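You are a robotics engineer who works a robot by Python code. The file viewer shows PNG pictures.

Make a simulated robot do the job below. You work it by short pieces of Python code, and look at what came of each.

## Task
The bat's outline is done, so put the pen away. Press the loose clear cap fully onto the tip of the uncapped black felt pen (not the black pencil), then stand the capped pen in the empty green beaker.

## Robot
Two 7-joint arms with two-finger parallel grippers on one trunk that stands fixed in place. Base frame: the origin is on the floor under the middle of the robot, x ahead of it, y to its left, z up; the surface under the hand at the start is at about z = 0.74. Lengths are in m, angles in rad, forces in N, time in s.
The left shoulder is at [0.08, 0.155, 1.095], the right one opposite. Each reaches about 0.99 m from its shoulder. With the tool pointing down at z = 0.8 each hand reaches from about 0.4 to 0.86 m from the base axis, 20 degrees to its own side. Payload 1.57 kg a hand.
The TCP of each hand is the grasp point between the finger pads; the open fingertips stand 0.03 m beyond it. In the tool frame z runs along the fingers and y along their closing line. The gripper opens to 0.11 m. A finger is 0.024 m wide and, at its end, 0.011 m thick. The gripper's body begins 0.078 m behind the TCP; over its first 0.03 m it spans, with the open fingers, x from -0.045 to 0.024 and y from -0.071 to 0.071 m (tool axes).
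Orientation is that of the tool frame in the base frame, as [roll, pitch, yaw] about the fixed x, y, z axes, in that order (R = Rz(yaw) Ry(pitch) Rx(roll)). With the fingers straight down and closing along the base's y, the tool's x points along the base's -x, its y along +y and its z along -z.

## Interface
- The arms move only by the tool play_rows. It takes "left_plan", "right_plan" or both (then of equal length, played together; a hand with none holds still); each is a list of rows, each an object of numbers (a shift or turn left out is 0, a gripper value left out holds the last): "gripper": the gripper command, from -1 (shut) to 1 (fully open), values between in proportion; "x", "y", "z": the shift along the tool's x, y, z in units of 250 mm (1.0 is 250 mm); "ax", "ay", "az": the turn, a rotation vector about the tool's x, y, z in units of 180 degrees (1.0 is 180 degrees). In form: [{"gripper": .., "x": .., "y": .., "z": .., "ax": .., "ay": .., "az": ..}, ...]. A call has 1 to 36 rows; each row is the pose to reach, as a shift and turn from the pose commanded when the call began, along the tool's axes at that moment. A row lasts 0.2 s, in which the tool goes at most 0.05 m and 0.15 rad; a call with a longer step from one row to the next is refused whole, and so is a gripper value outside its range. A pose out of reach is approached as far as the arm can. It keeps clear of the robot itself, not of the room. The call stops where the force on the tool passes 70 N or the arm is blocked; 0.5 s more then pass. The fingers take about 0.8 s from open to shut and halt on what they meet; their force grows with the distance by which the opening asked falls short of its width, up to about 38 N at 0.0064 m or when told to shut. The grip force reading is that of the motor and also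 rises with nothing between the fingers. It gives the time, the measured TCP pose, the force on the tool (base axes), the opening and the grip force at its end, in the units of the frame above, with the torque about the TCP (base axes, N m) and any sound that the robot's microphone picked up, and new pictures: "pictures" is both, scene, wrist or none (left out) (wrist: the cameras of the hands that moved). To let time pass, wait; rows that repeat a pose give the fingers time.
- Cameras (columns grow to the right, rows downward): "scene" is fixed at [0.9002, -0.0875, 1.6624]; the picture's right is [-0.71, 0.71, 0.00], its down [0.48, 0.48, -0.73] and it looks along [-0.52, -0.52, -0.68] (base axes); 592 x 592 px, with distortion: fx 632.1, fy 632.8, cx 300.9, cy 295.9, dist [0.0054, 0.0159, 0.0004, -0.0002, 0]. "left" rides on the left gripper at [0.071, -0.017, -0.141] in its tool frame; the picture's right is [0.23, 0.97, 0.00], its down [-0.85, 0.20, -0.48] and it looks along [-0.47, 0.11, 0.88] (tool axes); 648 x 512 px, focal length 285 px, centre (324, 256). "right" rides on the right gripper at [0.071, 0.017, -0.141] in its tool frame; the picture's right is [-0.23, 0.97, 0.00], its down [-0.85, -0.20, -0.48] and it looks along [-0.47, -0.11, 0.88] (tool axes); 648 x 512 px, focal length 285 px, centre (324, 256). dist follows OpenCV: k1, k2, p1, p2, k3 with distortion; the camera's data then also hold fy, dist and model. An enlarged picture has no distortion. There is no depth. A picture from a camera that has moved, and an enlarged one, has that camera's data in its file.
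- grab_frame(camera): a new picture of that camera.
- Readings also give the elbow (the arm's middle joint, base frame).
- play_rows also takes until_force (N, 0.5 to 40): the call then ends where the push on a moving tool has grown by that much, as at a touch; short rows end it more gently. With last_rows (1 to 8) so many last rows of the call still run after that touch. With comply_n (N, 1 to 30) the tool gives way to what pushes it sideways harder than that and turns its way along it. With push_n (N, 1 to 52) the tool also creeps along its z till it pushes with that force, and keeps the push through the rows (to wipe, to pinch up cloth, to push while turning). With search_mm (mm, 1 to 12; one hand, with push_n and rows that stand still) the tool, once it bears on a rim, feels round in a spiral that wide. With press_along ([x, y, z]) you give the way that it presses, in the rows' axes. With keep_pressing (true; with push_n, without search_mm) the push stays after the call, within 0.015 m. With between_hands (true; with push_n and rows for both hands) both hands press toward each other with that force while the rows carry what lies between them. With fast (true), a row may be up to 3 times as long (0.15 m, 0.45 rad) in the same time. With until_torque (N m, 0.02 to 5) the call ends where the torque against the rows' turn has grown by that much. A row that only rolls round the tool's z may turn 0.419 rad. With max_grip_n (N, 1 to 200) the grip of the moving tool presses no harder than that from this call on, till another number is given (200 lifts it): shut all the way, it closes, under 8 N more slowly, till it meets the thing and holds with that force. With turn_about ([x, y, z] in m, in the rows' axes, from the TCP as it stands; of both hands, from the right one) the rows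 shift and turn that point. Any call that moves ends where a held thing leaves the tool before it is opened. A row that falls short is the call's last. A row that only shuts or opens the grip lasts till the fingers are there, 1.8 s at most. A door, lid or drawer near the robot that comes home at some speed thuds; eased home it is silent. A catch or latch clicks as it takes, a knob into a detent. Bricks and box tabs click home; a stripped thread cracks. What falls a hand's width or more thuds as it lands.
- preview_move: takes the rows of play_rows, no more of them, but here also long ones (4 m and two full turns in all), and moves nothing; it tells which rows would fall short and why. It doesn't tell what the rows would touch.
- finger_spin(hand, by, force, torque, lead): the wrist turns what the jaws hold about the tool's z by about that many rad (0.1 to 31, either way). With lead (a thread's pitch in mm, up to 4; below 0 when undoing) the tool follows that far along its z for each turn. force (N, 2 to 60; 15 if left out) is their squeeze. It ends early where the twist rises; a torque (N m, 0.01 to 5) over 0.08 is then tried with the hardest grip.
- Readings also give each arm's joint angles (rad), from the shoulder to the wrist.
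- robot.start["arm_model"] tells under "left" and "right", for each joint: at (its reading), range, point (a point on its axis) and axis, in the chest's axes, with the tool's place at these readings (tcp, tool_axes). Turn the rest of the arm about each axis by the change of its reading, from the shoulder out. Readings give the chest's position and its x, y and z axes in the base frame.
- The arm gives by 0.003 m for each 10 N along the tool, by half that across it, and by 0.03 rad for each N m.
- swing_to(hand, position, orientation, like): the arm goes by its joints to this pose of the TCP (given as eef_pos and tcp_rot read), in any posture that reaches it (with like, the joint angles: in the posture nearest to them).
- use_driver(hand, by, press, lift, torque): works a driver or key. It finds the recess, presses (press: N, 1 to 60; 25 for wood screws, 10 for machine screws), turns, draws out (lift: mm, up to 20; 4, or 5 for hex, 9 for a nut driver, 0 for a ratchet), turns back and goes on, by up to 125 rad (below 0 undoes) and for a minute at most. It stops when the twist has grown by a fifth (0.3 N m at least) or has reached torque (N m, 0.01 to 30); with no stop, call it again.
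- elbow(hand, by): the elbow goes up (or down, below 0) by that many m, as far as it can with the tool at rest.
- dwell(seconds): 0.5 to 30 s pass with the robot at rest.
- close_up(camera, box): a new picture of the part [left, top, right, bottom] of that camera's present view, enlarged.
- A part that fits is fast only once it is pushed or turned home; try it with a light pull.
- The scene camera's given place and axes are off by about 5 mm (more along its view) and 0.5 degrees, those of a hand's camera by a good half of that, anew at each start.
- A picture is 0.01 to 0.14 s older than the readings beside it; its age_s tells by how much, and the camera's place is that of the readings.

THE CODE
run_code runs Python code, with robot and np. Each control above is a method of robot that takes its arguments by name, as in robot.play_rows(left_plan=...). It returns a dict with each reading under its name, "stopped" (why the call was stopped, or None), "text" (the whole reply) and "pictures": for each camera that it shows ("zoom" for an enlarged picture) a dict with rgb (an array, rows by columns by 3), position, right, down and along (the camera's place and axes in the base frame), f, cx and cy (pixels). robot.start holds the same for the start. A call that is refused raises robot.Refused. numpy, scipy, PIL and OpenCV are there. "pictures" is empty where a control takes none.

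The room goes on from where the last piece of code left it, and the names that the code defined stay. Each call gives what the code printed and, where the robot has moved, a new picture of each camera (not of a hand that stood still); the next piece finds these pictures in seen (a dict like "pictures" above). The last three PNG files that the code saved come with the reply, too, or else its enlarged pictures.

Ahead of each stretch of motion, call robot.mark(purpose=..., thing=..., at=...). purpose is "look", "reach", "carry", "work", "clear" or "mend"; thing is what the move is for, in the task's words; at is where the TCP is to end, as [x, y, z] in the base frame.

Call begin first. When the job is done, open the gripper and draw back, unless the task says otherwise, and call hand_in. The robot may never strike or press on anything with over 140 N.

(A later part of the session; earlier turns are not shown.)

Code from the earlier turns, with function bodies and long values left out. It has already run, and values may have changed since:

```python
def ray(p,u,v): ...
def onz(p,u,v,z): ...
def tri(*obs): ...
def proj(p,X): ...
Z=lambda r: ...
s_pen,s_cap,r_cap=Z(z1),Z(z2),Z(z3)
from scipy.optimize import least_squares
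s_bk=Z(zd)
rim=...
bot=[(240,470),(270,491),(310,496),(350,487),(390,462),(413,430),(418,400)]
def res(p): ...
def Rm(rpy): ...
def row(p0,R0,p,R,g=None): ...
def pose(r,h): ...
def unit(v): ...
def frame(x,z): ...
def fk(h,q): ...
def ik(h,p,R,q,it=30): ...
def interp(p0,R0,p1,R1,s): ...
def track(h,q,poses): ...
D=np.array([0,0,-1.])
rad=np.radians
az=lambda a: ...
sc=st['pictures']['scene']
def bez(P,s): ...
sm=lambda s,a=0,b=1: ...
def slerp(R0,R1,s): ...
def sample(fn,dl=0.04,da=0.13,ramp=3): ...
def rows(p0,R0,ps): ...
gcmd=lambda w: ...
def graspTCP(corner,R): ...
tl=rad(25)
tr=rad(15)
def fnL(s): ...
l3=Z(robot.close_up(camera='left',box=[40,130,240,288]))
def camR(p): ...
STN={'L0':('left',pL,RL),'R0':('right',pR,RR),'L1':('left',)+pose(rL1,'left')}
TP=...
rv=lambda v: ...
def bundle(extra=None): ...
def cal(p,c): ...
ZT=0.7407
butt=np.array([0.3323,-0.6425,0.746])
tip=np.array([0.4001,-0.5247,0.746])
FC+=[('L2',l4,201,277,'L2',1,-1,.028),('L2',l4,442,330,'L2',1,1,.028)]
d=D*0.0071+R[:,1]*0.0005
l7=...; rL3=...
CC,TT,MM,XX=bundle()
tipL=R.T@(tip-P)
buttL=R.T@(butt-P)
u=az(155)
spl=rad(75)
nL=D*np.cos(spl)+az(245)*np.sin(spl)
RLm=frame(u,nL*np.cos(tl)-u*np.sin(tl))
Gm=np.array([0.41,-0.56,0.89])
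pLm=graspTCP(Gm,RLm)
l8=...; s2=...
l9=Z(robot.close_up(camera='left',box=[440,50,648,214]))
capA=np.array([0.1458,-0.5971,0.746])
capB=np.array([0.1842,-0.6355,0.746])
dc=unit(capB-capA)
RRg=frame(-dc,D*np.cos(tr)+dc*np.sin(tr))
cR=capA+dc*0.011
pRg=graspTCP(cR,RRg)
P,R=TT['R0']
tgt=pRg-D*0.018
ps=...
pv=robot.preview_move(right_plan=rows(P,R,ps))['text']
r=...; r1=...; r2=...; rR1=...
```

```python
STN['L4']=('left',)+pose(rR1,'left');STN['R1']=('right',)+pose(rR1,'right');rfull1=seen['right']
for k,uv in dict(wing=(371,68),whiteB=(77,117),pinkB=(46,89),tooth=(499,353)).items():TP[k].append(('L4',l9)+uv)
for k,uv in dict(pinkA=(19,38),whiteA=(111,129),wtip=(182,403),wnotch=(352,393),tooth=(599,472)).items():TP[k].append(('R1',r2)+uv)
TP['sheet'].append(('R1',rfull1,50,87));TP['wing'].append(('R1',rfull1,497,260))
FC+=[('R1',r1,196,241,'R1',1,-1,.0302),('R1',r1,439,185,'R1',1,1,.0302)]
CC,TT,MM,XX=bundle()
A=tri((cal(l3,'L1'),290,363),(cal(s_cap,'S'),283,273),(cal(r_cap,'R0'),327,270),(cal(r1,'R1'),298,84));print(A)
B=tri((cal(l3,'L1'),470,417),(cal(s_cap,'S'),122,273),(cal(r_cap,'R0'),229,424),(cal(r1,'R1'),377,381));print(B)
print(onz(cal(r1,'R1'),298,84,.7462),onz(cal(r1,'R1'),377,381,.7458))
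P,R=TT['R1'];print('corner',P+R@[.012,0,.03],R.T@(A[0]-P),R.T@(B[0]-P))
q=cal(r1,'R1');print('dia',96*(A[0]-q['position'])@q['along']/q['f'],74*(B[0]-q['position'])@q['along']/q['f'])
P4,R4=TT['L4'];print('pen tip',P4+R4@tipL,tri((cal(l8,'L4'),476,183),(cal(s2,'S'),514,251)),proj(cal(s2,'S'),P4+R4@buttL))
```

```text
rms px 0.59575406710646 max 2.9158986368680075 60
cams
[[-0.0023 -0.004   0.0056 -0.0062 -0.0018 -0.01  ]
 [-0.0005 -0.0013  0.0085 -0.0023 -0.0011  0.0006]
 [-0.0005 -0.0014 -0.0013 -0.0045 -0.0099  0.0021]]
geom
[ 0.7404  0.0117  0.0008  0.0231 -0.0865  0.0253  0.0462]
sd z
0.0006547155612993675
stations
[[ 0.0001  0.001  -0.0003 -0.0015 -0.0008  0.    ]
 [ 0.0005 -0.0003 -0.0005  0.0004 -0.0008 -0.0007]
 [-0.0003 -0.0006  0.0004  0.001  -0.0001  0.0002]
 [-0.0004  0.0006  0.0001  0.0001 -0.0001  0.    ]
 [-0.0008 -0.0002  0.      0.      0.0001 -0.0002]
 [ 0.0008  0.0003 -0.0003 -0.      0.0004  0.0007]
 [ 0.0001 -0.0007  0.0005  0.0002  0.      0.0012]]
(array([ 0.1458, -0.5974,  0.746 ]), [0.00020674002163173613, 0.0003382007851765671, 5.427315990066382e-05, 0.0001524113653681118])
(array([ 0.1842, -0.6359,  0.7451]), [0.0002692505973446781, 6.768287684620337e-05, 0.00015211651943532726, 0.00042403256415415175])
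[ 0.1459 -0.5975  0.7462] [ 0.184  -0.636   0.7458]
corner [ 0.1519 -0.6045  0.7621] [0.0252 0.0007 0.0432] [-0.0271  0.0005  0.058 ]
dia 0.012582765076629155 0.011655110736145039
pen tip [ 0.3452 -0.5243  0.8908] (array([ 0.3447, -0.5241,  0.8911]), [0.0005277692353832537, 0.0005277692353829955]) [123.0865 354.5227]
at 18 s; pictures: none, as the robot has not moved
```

```python
capA=np.array([0.1458,-0.5974,0.7459]);capB=np.array([0.1841,-0.636,0.7455]);dc=unit((capB-capA)*[1,1,0])
RRg=frame(-dc,D*np.cos(tr)+dc*np.sin(tr));cR=capA+dc*0.011;cR[2]=0.7411;pRg=graspTCP(cR,RRg)
ps=[(P+(pRg-P)*s,slerp(R,RRg,s),gcmd(0.03)) for s in(.2,.42,.64,.8,.9,.96,1)]
r=robot.play_rows(right_plan=rows(P,R,ps),until_force=4)
print(r['stopped'],r['right_eef_pos'],r['right_ft_force'],pRg)
if r['stopped'] is None and r['right_ft_force'][2]<2.5:
    r=robot.play_rows(right_plan=[{'gripper':-1}],max_grip_n=30);print(r['text']);rR2=r
    r3=Z(robot.close_up(camera='right',box=[260,170,390,273]))
    r4=Z(robot.close_up(camera='right',box=[380,80,620,270]))
    s3=Z(robot.close_up(camera='scene',box=[330,280,430,380]))
```

```text
None [0.1563, -0.6085, 0.772] [0.9, -0.4, 2.4] [ 0.1562 -0.6079  0.7732]
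time_s: 21.0
left_eef_pos: [0.42, -0.5302, 0.8993]
left_tcp_rot: [-1.809, 0.114, 3.127]
left_ft_force: [-0.1, 0.0, -0.6]
left_mean force: [-0.16, -0.23, -0.01]
left_wrist_torque: [0.01, -0.03, 0.03]
left_gripper_width: 0.0097
left_grip_force: 37.3
left_joint angles: [-0.148, 1.766, 1.236, 1.583, 0.115, -0.236, -0.361]
left_elbow: [0.4539, 0.0456, 1.023]
right_eef_pos: [0.1566, -0.6082, 0.772]
right_tcp_rot: [3.139, 0.265, 2.351]
right_ft_force: [-0.2, 1.0, 3.5]
right_mean force: [0.57, 0.31, 3.05]
right_wrist_torque: [-0.01, -0.05, -0.02]
right_gripper_width: 0.012
right_grip_force: 29.9
right_joint angles: [1.759, 0.656, 0.311, 2.168, 0.585, -0.014, -1.354]
right_elbow: [0.0417, -0.4628, 1.3373]
right joints allow a turn about the tool's z of: [5.411, -3.665]
chest position: [0.0822, -0.0007, 1.0962]
chest axes: [[1.0, 0.0, -0.0023], [0.0, 1.0, 0.002], [0.0023, -0.002, 1.0]]
at 21 s; pictures: scene, right, 068_zoom.png, 069_zoom.png, 070_zoom.png
```

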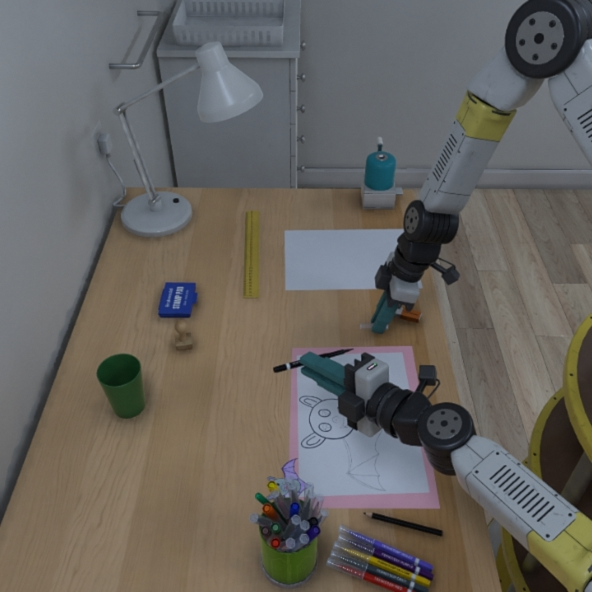

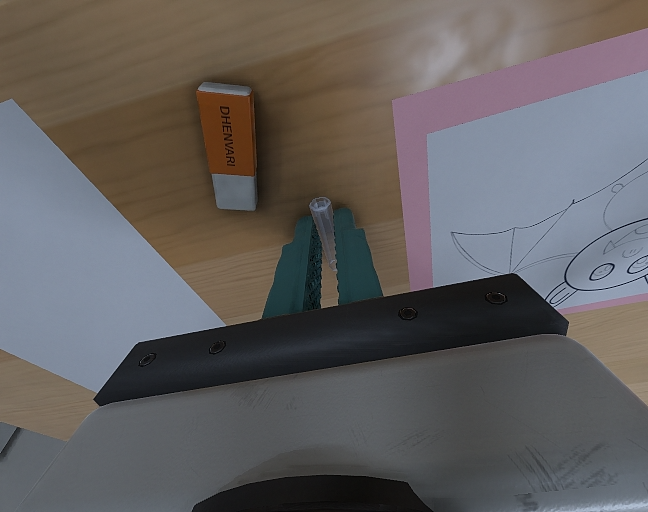

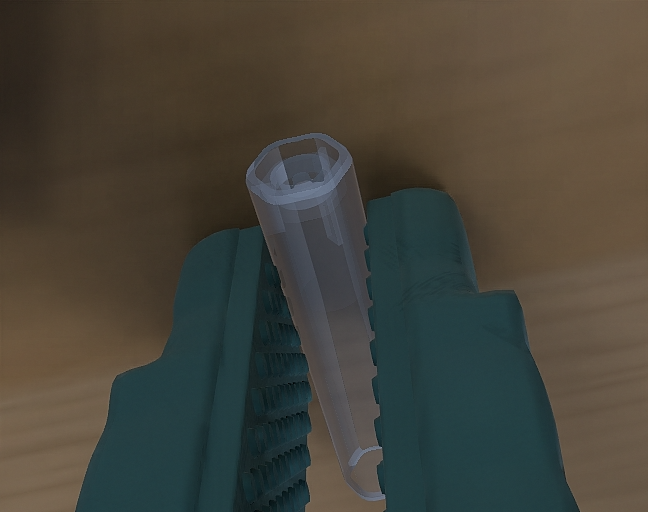

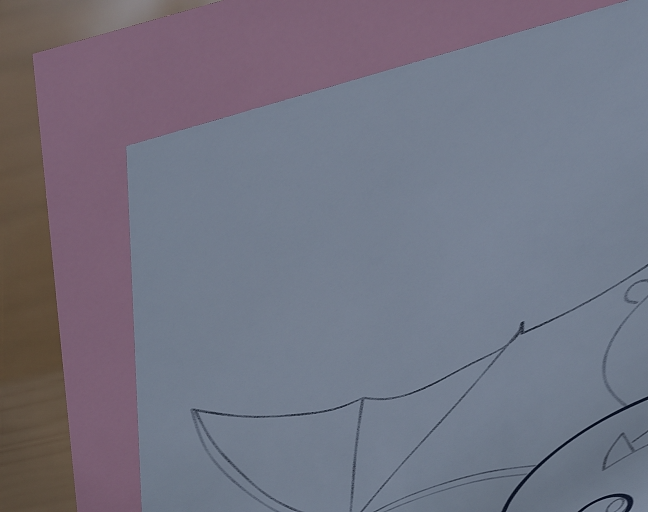

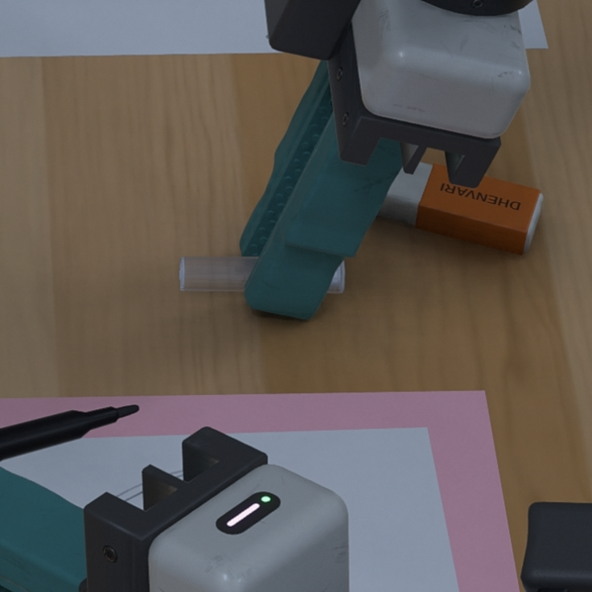

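```python
STN['R2']=('right',)+pose(rR2,'right');rfull2=seen['right']
for k,uv in dict(pinkA=(33,54),whiteA=(127,146),wtip=(193,409),wnotch=(363,398),tooth=(604,468)).items():TP[k].append(('R2',r4)+uv)
TP['sheet'].append(('R2',rfull2,12,99))
CC,TT,MM,XX=bundle()
P,R=TT['R2'];print('corner',P+R@[.012,0,.03])
capAR=R.T@(capA-P);capBR=R.T@(capB-P);print(capAR,capBR,proj(cal(r3,'R2'),capA),proj(cal(r3,'R2'),capB))
capAR[1]=capBR[1]=0;tipL[1]=buttL[1]=0
P4,R4=TT['L4'];tipW=P4+R4@tipL;uW=unit(R4@(tipL-buttL));print(tipW,uW)
nR=D*np.cos(rad(-13))+az(245)*np.sin(rad(-13))
RRm=frame(uW,nR-uW*(nR@uW))@frame(capAR-capBR,np.cross(capAR-capBR,[0,1,0])).T
pRm=tipW+uW*0.010-RRm@capBR
def box(lo,hi,n=9): return np.array(np.meshgrid(*[np.linspace(a,b,n) for a,b in zip(lo,hi)])).reshape(3,-1).T
HB=np.vstack([box((-.045,-.065,-.14),(.026,.065,-.078)),box((-.012,-.025,-.078),(.012,.025,.03)),box((.05,-.04,-.18),(.1,.04,-.125)),box((-.05,-.05,-.3),(.05,.05,-.14))])
from scipy.spatial import cKDTree
for ins in(0,.03,.06):print('gap',cKDTree(P4+HB@R4.T).query(pRm-uW*ins+HB@RRm.T)[0].min())
ps=sample(lambda s:(bez([P,P+[0,0,0.08],pRm+uW*0.05,pRm],s),slerp(R,RRm,sm(s,0.1,.95))),dl=0.025)
pv=robot.preview_move(right_plan=rows(P,R,ps+[(pRm-uW*.07,RRm)]))['text'];print(pv,len(ps))
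if pv.startswith('every'):
    robot.mark(purpose='carry',thing='loose clear cap',at=pRm.tolist())
    r=robot.play_rows(right_plan=rows(P,R,ps));print(r['text']);rR3=r;print(pRm)
    r5=Z(robot.close_up(camera='right',box=[260,180,390,283]))
    l10=Z(robot.close_up(camera='left',box=[250,0,520,213]))
    c=proj(cal(sc,'S'),tipW);s4=Z(robot.close_up(camera='scene',box=[int(c[0]-45),int(c[1]-50),int(c[0]+55),int(c[1]+50)]))
```

```text
rms px 0.5861447163191834 max 2.928717919958217 66
cams
[[-0.0022 -0.0041  0.0055 -0.0063 -0.002  -0.01  ]
 [-0.0006 -0.0013  0.0085 -0.0024 -0.0009  0.0006]
 [-0.0005 -0.0014 -0.0013 -0.0045 -0.0101  0.0023]]
geom
[ 0.7402  0.0117  0.0008  0.023  -0.0864  0.0254  0.0463]
sd z
0.0005885535038266845
stations
[[ 0.0001  0.001  -0.0003 -0.0015 -0.0007  0.    ]
 [ 0.0005 -0.0004 -0.0006  0.0004 -0.0007 -0.0009]
 [-0.0003 -0.0006  0.0003  0.001  -0.      0.0002]
 [-0.0004  0.0006  0.0001  0.0001 -0.0001  0.    ]
 [-0.0008 -0.0002 -0.     -0.      0.0001 -0.0002]
 [ 0.0008  0.0004 -0.0004 -0.      0.0003  0.0007]
 [ 0.0001 -0.0007  0.0004  0.0001 -0.0001  0.0009]
 [ 0.0001  0.0002  0.0004 -0.     -0.      0.0009]]
corner [ 0.1542 -0.6053  0.7403]
[ 0.0216 -0.0004  0.0216] [-0.0307 -0.0003  0.0362] [292.173  162.4096] [382.5323 468.9193]
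[ 0.3452 -0.5244  0.8913] [-0.9072  0.4206 -0.0057]
gap 0.06450396772512165
gap 0.05132505218821252
gap 0.0264208826582035
every row is in reach 13
time_s: 24.1
left_eef_pos: [0.42, -0.5302, 0.8993]
left_tcp_rot: [-1.809, 0.114, 3.127]
left_ft_force: [0.2, -0.6, 0.0]
left_wrist_torque: [0.0, 0.0, 0.02]
left_gripper_width: 0.0097
left_grip_force: 38.2
left_joint angles: [-0.148, 1.765, 1.236, 1.585, 0.115, -0.237, -0.361]
left_elbow: [0.4539, 0.0456, 1.023]
right_eef_pos: [0.2987, -0.5093, 0.917]
right_tcp_rot: [2.904, 0.27, 2.644]
right_ft_force: [-0.7, 0.1, 0.3]
right_wrist_torque: [0.02, -0.01, 0.0]
right_gripper_width: 0.012
right_grip_force: 29.5
right_joint angles: [1.457, 0.291, 0.272, 2.225, 0.489, 0.487, -1.182]
right_elbow: [0.1095, -0.3541, 1.4308]
right joints allow a turn about the tool's z of: [4.538, -3.142]
chest position: [0.0826, -0.0006, 1.0962]
chest axes: [[1.0, 0.0, -0.0026], [0.0, 1.0, 0.0019], [0.0026, -0.0019, 1.0]]
[ 0.2977 -0.509   0.9169]
at 24 s; pictures: scene, right, 074_zoom.png, 075_zoom.png, 076_zoom.png
```

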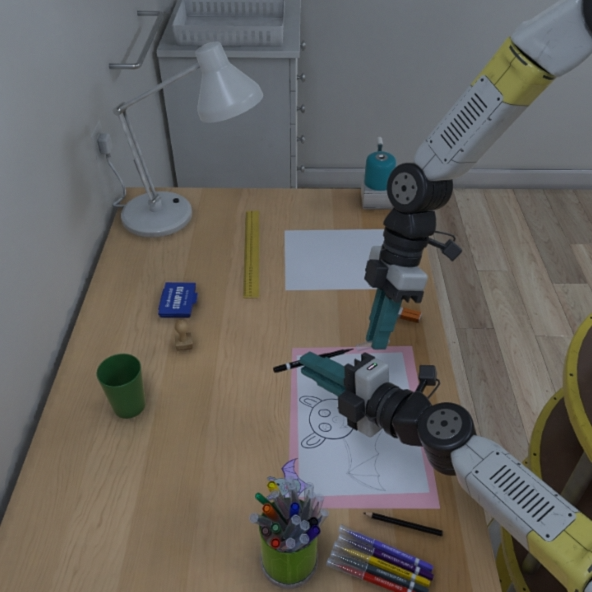

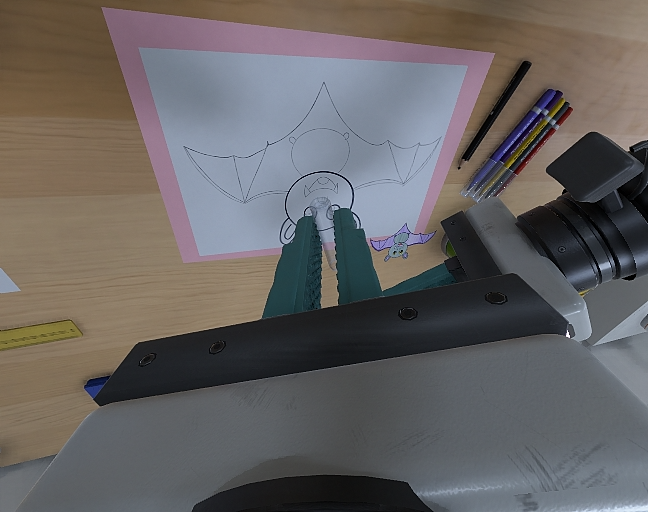

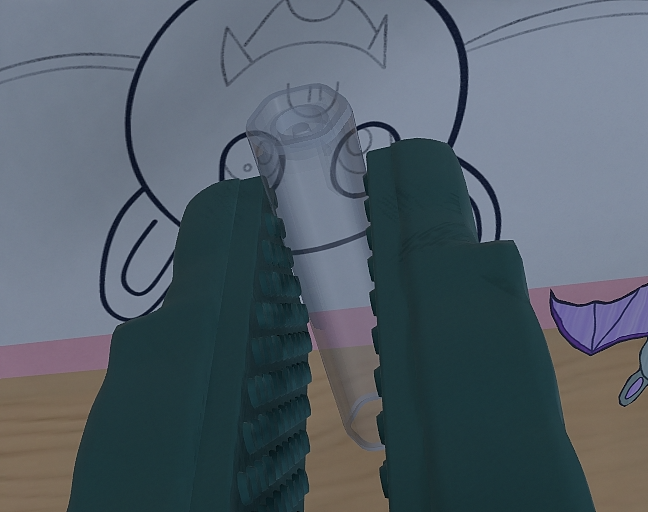

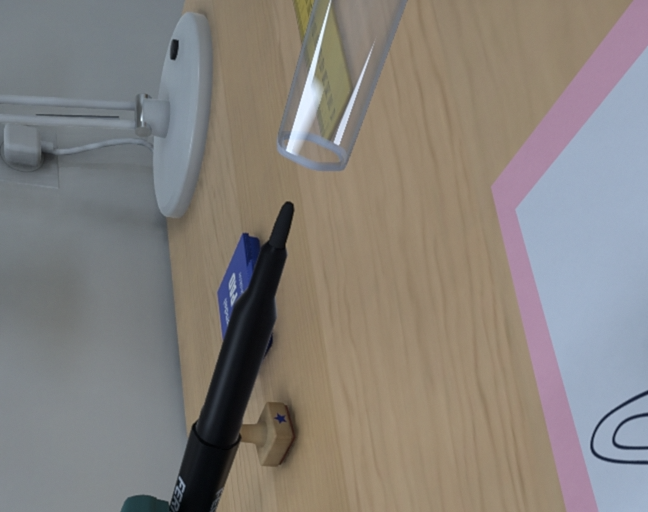

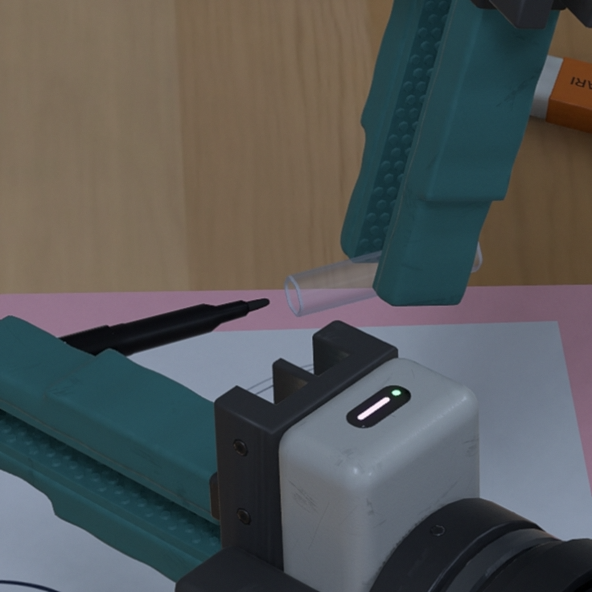

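```python
a=cal(l10,'L4');b=cal(s4,'S')
T_,e1=tri((a,289,203),(b,269,301));M_,e2=tri((a,312,151),(b,293,296));print(T_,e1,M_,e2)
d=M_-T_;print('axial',d@uW,'lateral',d-uW*(d@uW))
def pl(p,q1,q2): return unit(np.cross(ray(p,*q1)[1],ray(p,*q2)[1]))
up=unit(np.cross(pl(a,(289,203),(217,430)),pl(cal(s2,'S'),(514,251),(124,355))));up*=np.sign(up@uW)
uc=unit(np.cross(pl(a,(312,151),(361,0)),pl(b,(293,296),(372,278))));uc*=np.sign(uc@uW)
P,R=pose(rR3,'right')
print('pen dir',up,uW,'cap dir',uc,unit(R@(capAR-capBR)),'mouth by arm',P+R@capBR)
print(proj(a,tipW),proj(a,tipW-uW*.046),proj(a,tipW+uW*.01),proj(a,tipW+uW*.033))
l11=Z(robot.close_up(camera='left',box=[310,0,450,111]))
s5=Z(robot.close_up(camera='scene',box=[338,322,392,376]))
```

```text
[ 0.3446 -0.5238  0.8913] [0.0004761727750845295, 0.00047617277508435853] [ 0.3376 -0.5211  0.89  ] [0.00045251112199761996, 0.00045251112199764837]
axial 0.007511487644588025 lateral [-0.0002 -0.0004 -0.0012]
pen dir [-0.9071  0.421  -0.0047] [-0.9072  0.4206 -0.0057] cap dir [-0.8756  0.4824  0.0243] [-0.9072  0.4207 -0.0049] mouth by arm [ 0.3371 -0.5204  0.8913]
[288.6146 209.9587] [217.1804 433.2143] [310.8524 140.4581] [377.8287 -68.8651]
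at 24 s; pictures: 078_zoom.png, 079_zoom.png
```

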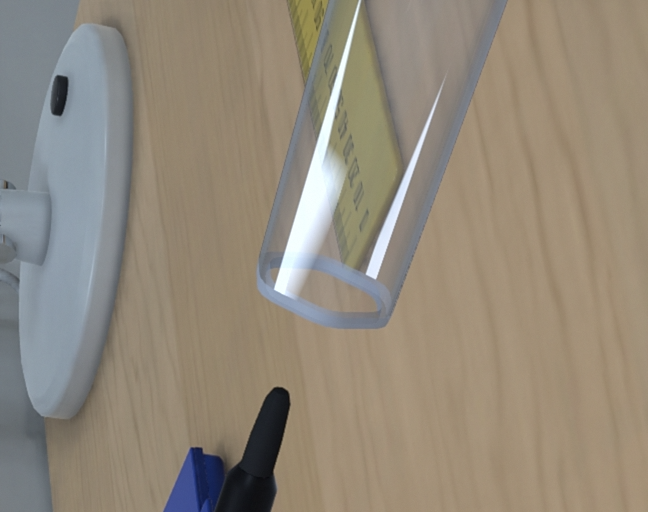

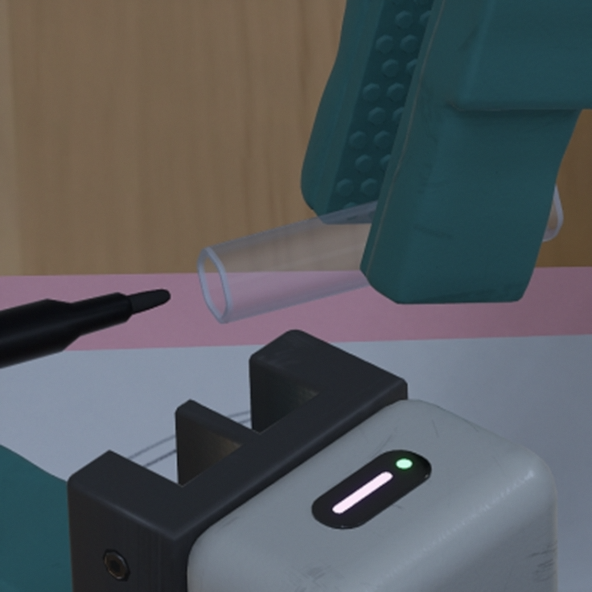

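```python
lat=-(d-uW*(d@uW))
trav=[2,5,9,13,17,20,23,27,31,35,39,42,44,46]
ps=[(P-uW*t/1000+lat*min(1,t/9),R) for t in trav]
robot.mark(purpose='work',thing='press the clear cap onto the black felt pen',at=(P+lat-uW*0.054).tolist())
r=robot.play_rows(right_plan=rows(P,R,ps),until_force=5);print(r['text']);rR4=r
print('travel',(P-pose(r,'right')[0])@uW)
l12=Z(robot.close_up(camera='left',box=[250,0,520,213]))
s6=Z(robot.close_up(camera='scene',box=[305,315,375,385]))
```

```text
time_s: 27.2
left_eef_pos: [0.4202, -0.5301, 0.8992]
left_tcp_rot: [-1.809, 0.114, 3.125]
left_ft_force: [-0.7, 0.8, 0.5]
left_wrist_torque: [-0.01, 0.01, -0.06]
left_gripper_width: 0.0097
left_grip_force: 38.3
left_joint angles: [-0.148, 1.765, 1.234, 1.585, 0.115, -0.236, -0.361]
left_elbow: [0.4539, 0.0456, 1.023]
right_eef_pos: [0.3401, -0.5281, 0.9172]
right_tcp_rot: [2.906, 0.27, 2.644]
right_ft_force: [-0.9, -0.6, -0.2]
right_wrist_torque: [0.04, 0.01, -0.02]
right_gripper_width: 0.0119
right_grip_force: 30.1
right_joint angles: [1.344, 0.344, 0.241, 2.121, 0.426, 0.506, -1.04]
right_elbow: [0.1253, -0.37, 1.4213]
right joints allow a turn about the tool's z of: [4.538, -3.316]
chest position: [0.0827, -0.0007, 1.0962]
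chest axes: [[1.0, 0.0, -0.0028], [0.0, 1.0, 0.002], [0.0028, -0.002, 1.0]]
travel 0.04546768797957412
at 27 s; pictures: scene, right, 081_zoom.png, 082_zoom.png
```

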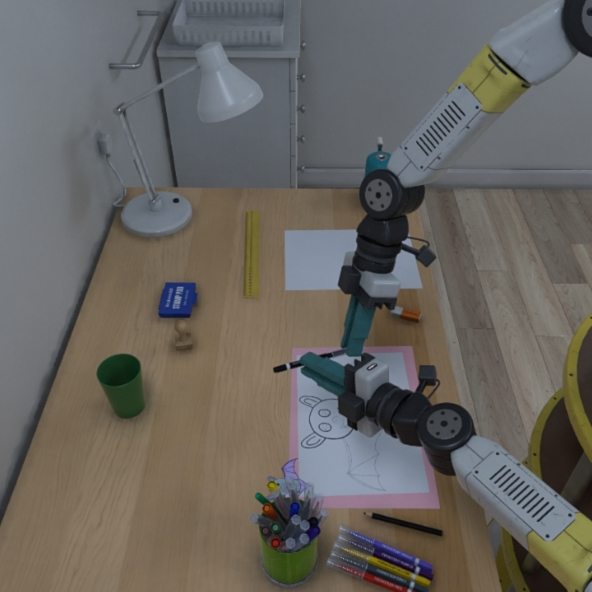

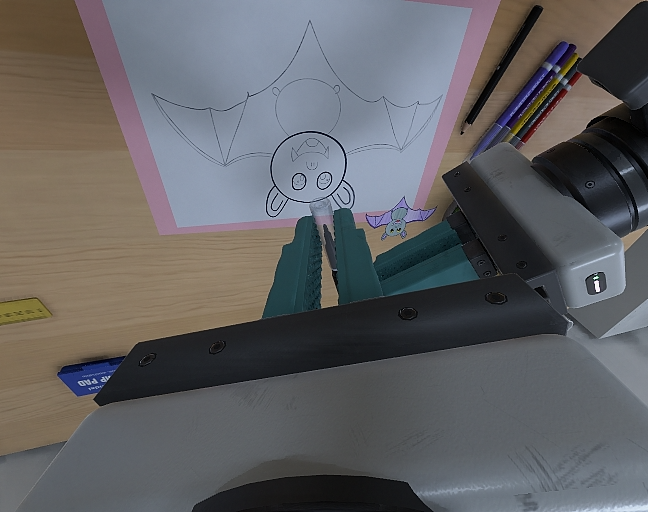

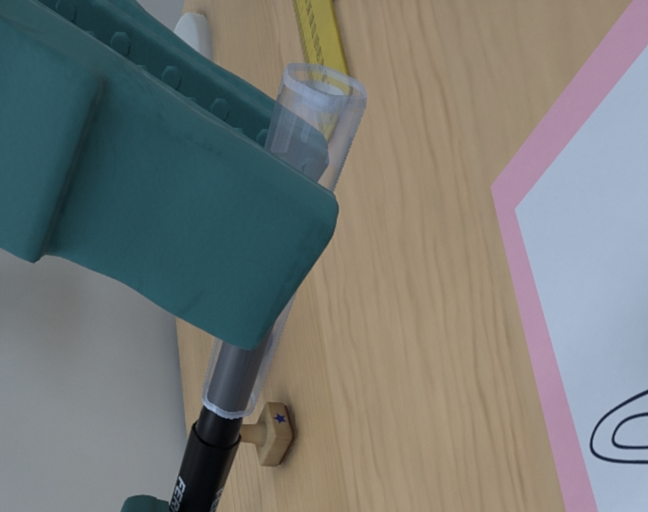

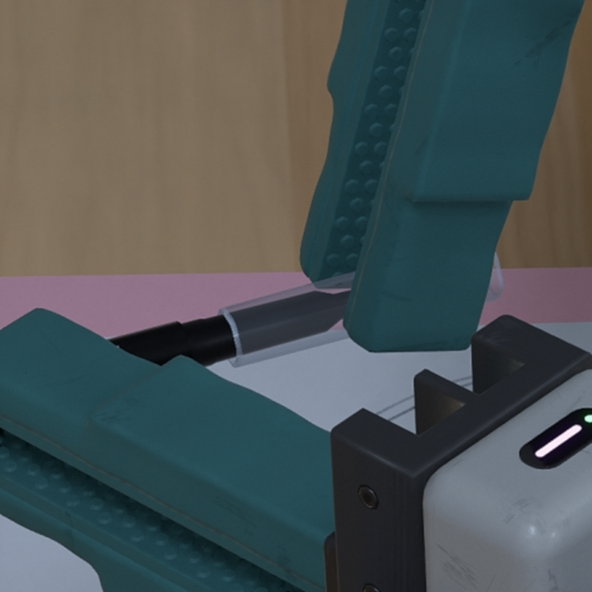

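```python
P,R=pose(rR4,'right')
trav=[1.5,3,4,5,6,7,8,9,10,11,11.7,12.4,13]
r=robot.play_rows(right_plan=rows(P,R,[(P-uW*t/1000,R) for t in trav]),until_force=18);print(r['text']);rR5=r
print('travel',(P-pose(r,'right')[0])@uW,'left gave',(pose(rR4,'left')[0]-pose(r,'left')[0])@uW,'axial',np.array(r['right_ft_force'])@uW)
l13=Z(robot.close_up(camera='left',box=[250,30,520,243]))
l14=Z(robot.close_up(camera='left',box=[290,135,398,220]))
s7=Z(robot.close_up(camera='scene',box=[295,315,365,385]))
```

```text
time_s: 30.0
left_eef_pos: [0.4223, -0.5303, 0.8977]
left_tcp_rot: [-1.807, 0.113, 3.131]
left_ft_force: [3.2, -0.8, -0.7]
left_wrist_torque: [0.02, 0.05, 0.07]
left_gripper_width: 0.0097
left_grip_force: 38.2
left_joint angles: [-0.148, 1.765, 1.236, 1.583, 0.115, -0.239, -0.36]
left_elbow: [0.4539, 0.0456, 1.023]
right_eef_pos: [0.3489, -0.5327, 0.9176]
right_tcp_rot: [2.906, 0.268, 2.644]
right_ft_force: [-3.7, 0.8, -0.4]
right_wrist_torque: [0.02, 0.1, 0.0]
right_gripper_width: 0.0119
right_grip_force: 29.6
right_joint angles: [1.318, 0.358, 0.232, 2.093, 0.41, 0.513, -1.012]
right_elbow: [0.1311, -0.375, 1.4197]
right joints allow a turn about the tool's z of: [4.538, -3.316]
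chest position: [0.0827, -0.0007, 1.0962]
chest axes: [[1.0, 0.0, -0.0028], [0.0, 1.0, 0.002], [0.0028, -0.002, 1.0]]
heard: snap
travel 0.009920618721849541 left gave 0.001980821525864092 axial 3.6955307394764474
at 30 s; pictures: scene, right, 085_zoom.png, 086_zoom.png, 087_zoom.png
```

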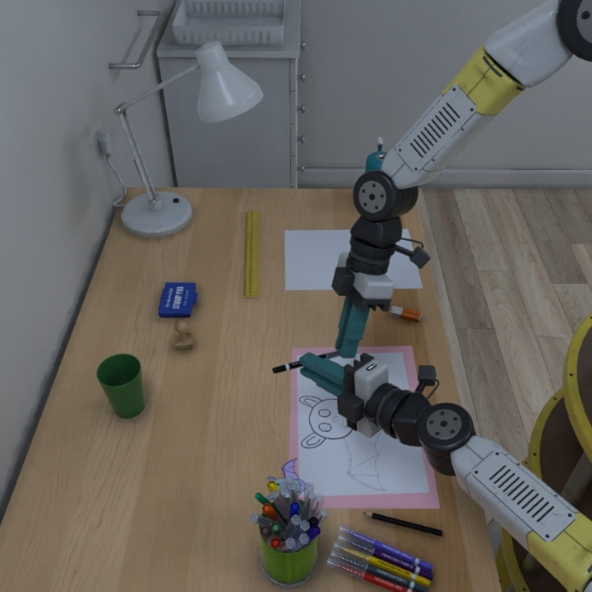

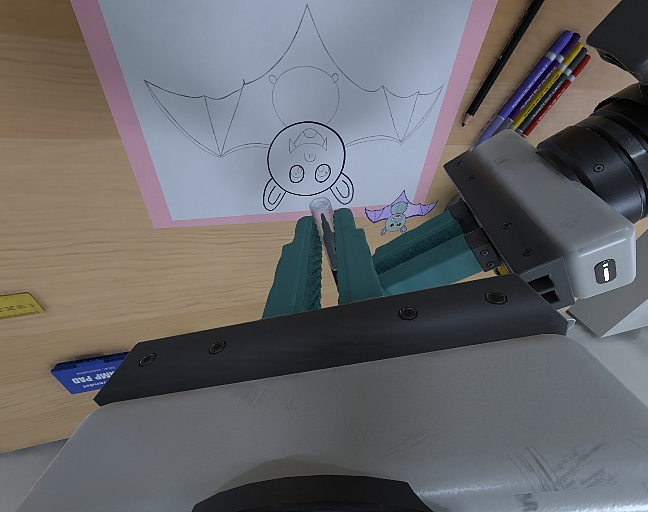

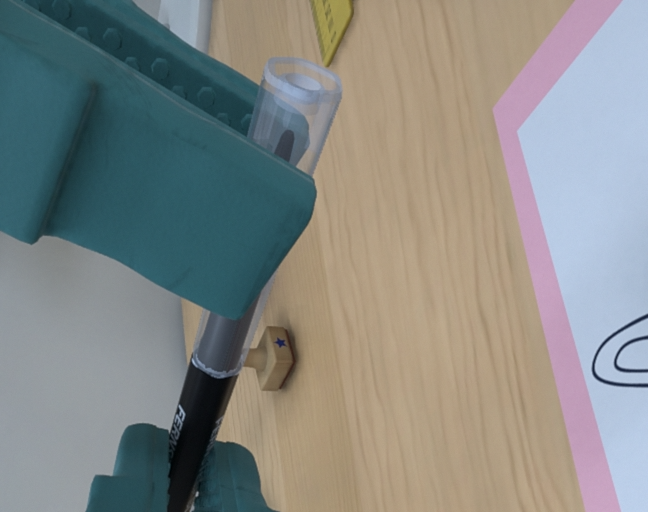

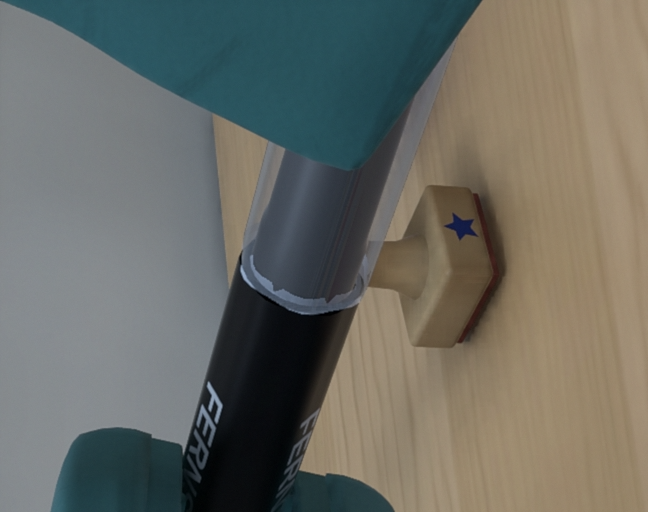

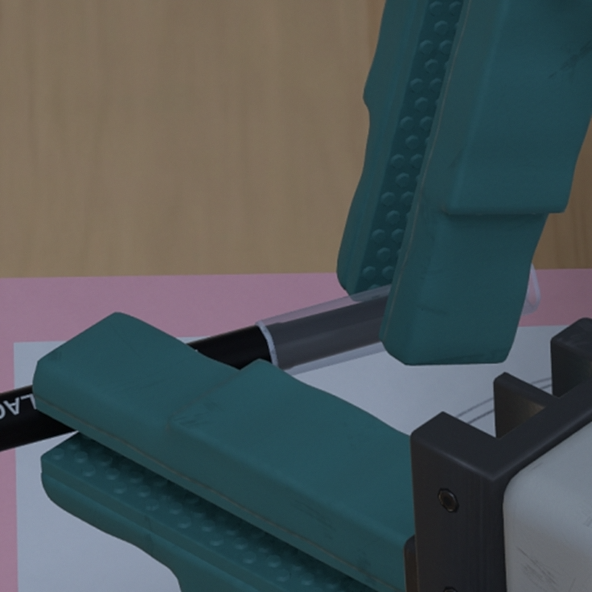

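```python
print(rR5['stopped'])
P,R=pose(rR5,'right')
robot.mark(purpose='work',thing='light pull on the clear cap to check its fit',at=(P+uW*0.0026).tolist())
r=robot.play_rows(right_plan=rows(P,R,[(P+uW*t/1000,R) for t in(.8,1.5,2.1,2.6,2.6,2.6)]),until_force=8);print(r['text']);rR6=r
print('axial',np.array(r.get('right_mean force',r['right_ft_force']))@uW)
l15=Z(robot.close_up(camera='left',box=[290,135,398,220]))
s8=Z(robot.close_up(camera='scene',box=[295,315,365,385]))
```

```text
None
time_s: 31.4
left_eef_pos: [0.4219, -0.5299, 0.8978]
left_tcp_rot: [-1.805, 0.113, 3.129]
left_ft_force: [3.4, 0.5, 1.1]
left_mean force: [2.72, 0.13, -0.02]
left_wrist_torque: [0.01, 0.03, 0.04]
left_gripper_width: 0.0097
left_grip_force: 37.7
left_joint angles: [-0.147, 1.765, 1.236, 1.583, 0.115, -0.237, -0.36]
left_elbow: [0.4539, 0.0456, 1.023]
right_eef_pos: [0.3485, -0.5322, 0.9177]
right_tcp_rot: [2.909, 0.266, 2.642]
right_ft_force: [-3.1, 0.1, -0.4]
right_mean force: [-2.57, -0.82, -0.36]
right_wrist_torque: [-0.01, 0.07, 0.0]
right_gripper_width: 0.0119
right_grip_force: 29.6
right_joint angles: [1.319, 0.356, 0.232, 2.096, 0.412, 0.51, -1.012]
right_elbow: [0.1312, -0.3708, 1.4211]
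right joints allow a turn about the tool's z of: [4.538, -3.316]
chest position: [0.0827, -0.0007, 1.0962]
chest axes: [[1.0, 0.0, -0.0028], [0.0, 1.0, 0.002], [0.0028, -0.002, 1.0]]
axial 1.9888072896838085
at 31 s; pictures: scene, 090_zoom.png, 091_zoom.png
```

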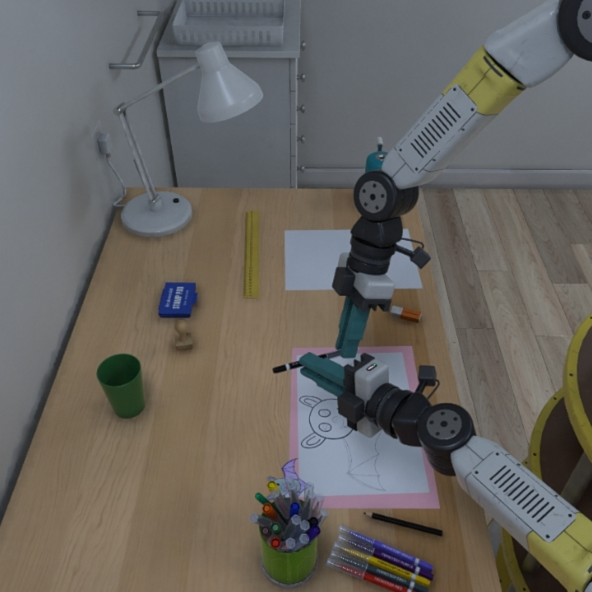

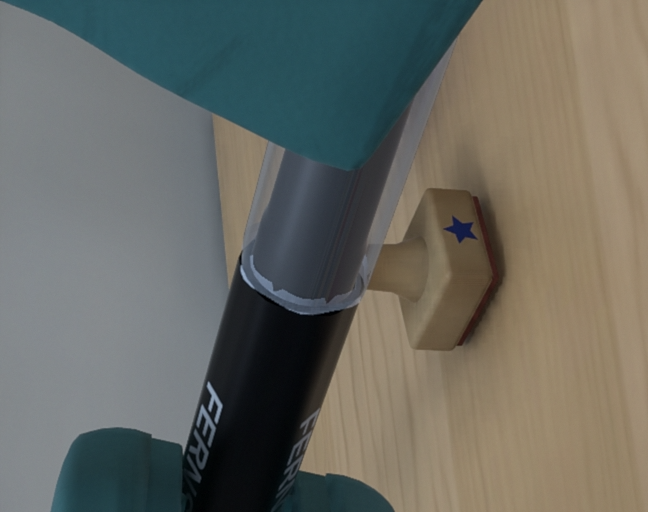

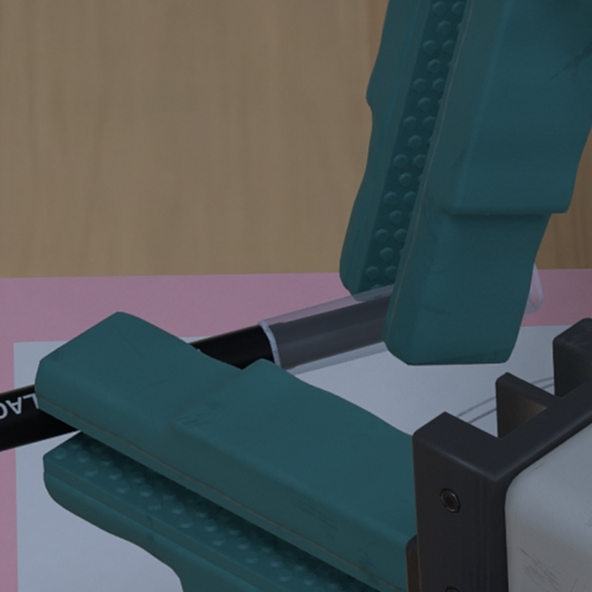

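```python
P,R=pose(rR6,'right')
robot.mark(purpose='work',thing='light pull on the clear cap to check its fit',at=(P+uW*0.004).tolist())
r=robot.play_rows(right_plan=rows(P,R,[(P+uW*t/1000,R) for t in(1,2,3,4,4.7,5.4,6)]),until_force=5);print(r['text']);rR7=r
print(r['stopped'],'axial',np.array(r['right_ft_force'])@uW,np.array(r['left_ft_force'])@uW)
print('right moved',(pose(r,'right')[0]-P)@uW,'left moved',(pose(r,'left')[0]-pose(rR6,'left')[0])@uW)
l16=Z(robot.close_up(camera='left',box=[290,135,398,220]))
s9=Z(robot.close_up(camera='scene',box=[295,315,365,385]))
```

```text
time_s: 33.5
left_eef_pos: [0.4189, -0.5292, 0.8987]
left_tcp_rot: [-1.807, 0.108, 3.12]
left_ft_force: [0.0, 0.7, -0.5]
left_wrist_torque: [0.01, -0.01, 0.01]
left_gripper_width: 0.0097
left_grip_force: 38.0
left_joint angles: [-0.147, 1.761, 1.232, 1.587, 0.12, -0.23, -0.358]
left_elbow: [0.454, 0.049, 1.0257]
right_eef_pos: [0.3458, -0.5318, 0.9181]
right_tcp_rot: [2.907, 0.268, 2.64]
right_ft_force: [-0.5, -0.8, -0.6]
right_wrist_torque: [-0.02, 0.01, -0.05]
right_gripper_width: 0.0119
right_grip_force: 29.7
right_joint angles: [1.33, 0.351, 0.236, 2.103, 0.419, 0.511, -1.025]
right_elbow: [0.1297, -0.3723, 1.4205]
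right joints allow a turn about the tool's z of: [4.538, -3.316]
chest position: [0.0827, -0.0007, 1.0962]
chest axes: [[1.0, 0.0, -0.0027], [0.0, 1.0, 0.002], [0.0027, -0.002, 1.0]]
stopped in row 7 (right hand): the force on the tool changed by as much as was asked; the commanded pose now lies on the row's line, as far along as the tool got
stopped in row 7 (right hand): the force on the tool changed by as much as was asked; the commanded pose now lies on the row's line, as far along as the tool got axial 0.12057886659238913 0.297228483943083
right moved 0.002615521631439039 left moved 0.0030110274345678946
at 34 s; pictures: scene, right, left, 094_zoom.png, 095_zoom.png
```

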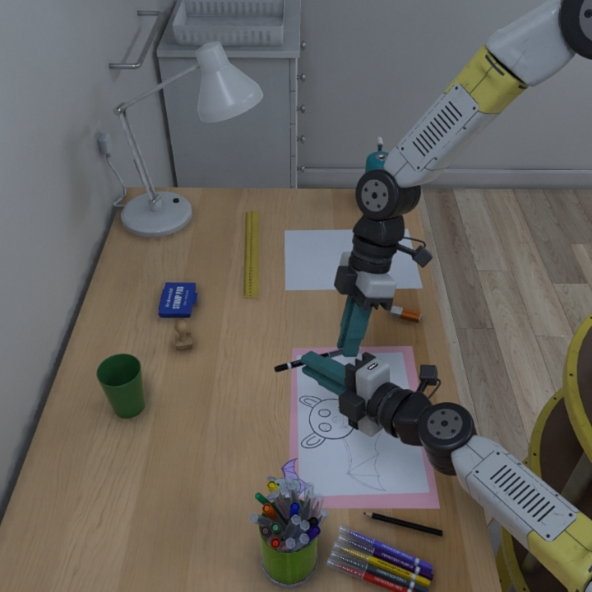

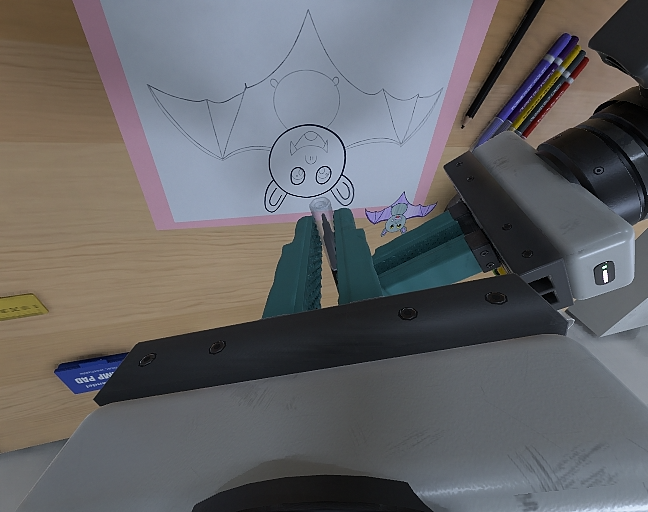

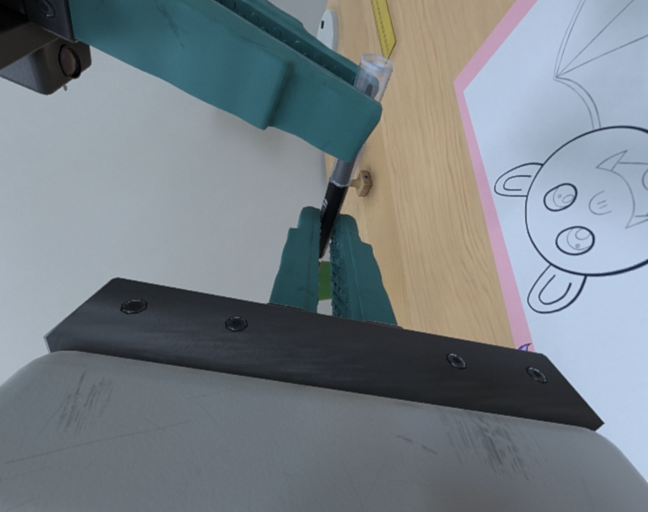

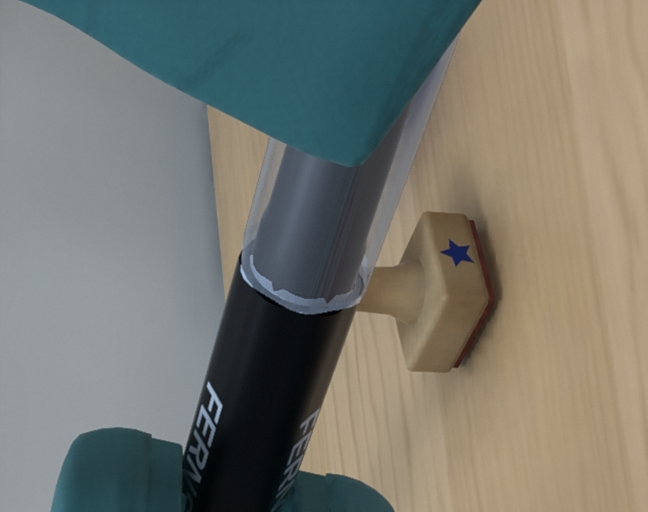

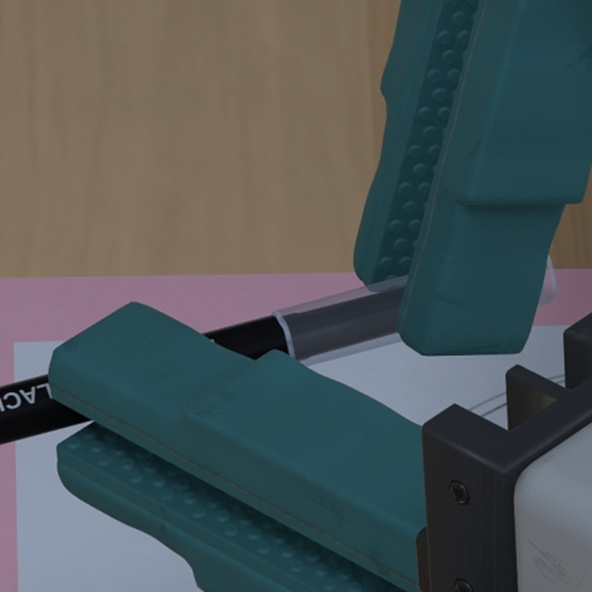

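```python
sb=cal(s_bk,'S')
def resb(p):
    x,y,h,r1,r0=p
    return [np.linalg.norm(onz(sb,*q,0.740+h)[:2]-[x,y])-r1 for q in rim]+[np.linalg.norm(onz(sb,*q,0.741)[:2]-[x,y])-r0 for q in bot]
fb=least_squares(resb,[0.6,-0.75,0.1,0.035,0.03]);print('beaker',fb.x,np.abs(fb.fun).max())
P,R=pose(rR7,'left');pLc=np.array([0.46,-0.32,0.96])
ps=[(P,R,gcmd(0.04))]+sample(lambda s:(bez([P,P-R[:,2]*0.1,pLc],s),R,gcmd(0.04)),dl=0.035)
pv=robot.preview_move(left_plan=rows(P,R,ps))['text'];print(pv,len(ps))
if pv.startswith('every'):
    robot.mark(purpose='clear',thing='capped black felt pen',at=pLc.tolist())
    r=robot.play_rows(left_plan=[{'gripper':gcmd(0.04)}]+rows(P,R,ps[1:]));print(r['text']);rR8=r
    s10=Z(robot.close_up(camera='scene',box=[268,305,368,405]))
    l17=Z(robot.close_up(camera='left',box=[260,180,440,322]))
```

```text
beaker [ 0.626  -0.797   0.0997  0.037   0.0285] 0.0007854006375538555
every row is in reach 11
time_s: 36.8
left_eef_pos: [0.4588, -0.3211, 0.9618]
left_tcp_rot: [-1.809, 0.107, 3.123]
left_ft_force: [-0.4, -0.1, -0.1]
left_wrist_torque: [0.0, -0.03, 0.01]
left_gripper_width: 0.0399
left_grip_force: 0.1
left_joint angles: [0.354, 1.494, 1.197, 2.053, 0.138, -0.133, -0.309]
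left_elbow: [0.4578, 0.2598, 1.0945]
right_eef_pos: [0.3457, -0.5313, 0.9175]
right_tcp_rot: [2.907, 0.268, 2.642]
right_ft_force: [0.0, -0.4, 0.7]
right_wrist_torque: [0.03, 0.02, 0.02]
right_gripper_width: 0.0119
right_grip_force: 29.7
right_joint angles: [1.328, 0.351, 0.236, 2.103, 0.419, 0.511, -1.025]
right_elbow: [0.1307, -0.3735, 1.4226]
left joints allow a turn about the tool's z of: [4.538, -4.712]
chest position: [0.0829, -0.0018, 1.0949]
chest axes: [[1.0, 0.0, -0.0028], [0.0, 1.0, 0.0013], [0.0028, -0.0013, 1.0]]
at 37 s; pictures: scene, left, 099_zoom.png, 100_zoom.png
```

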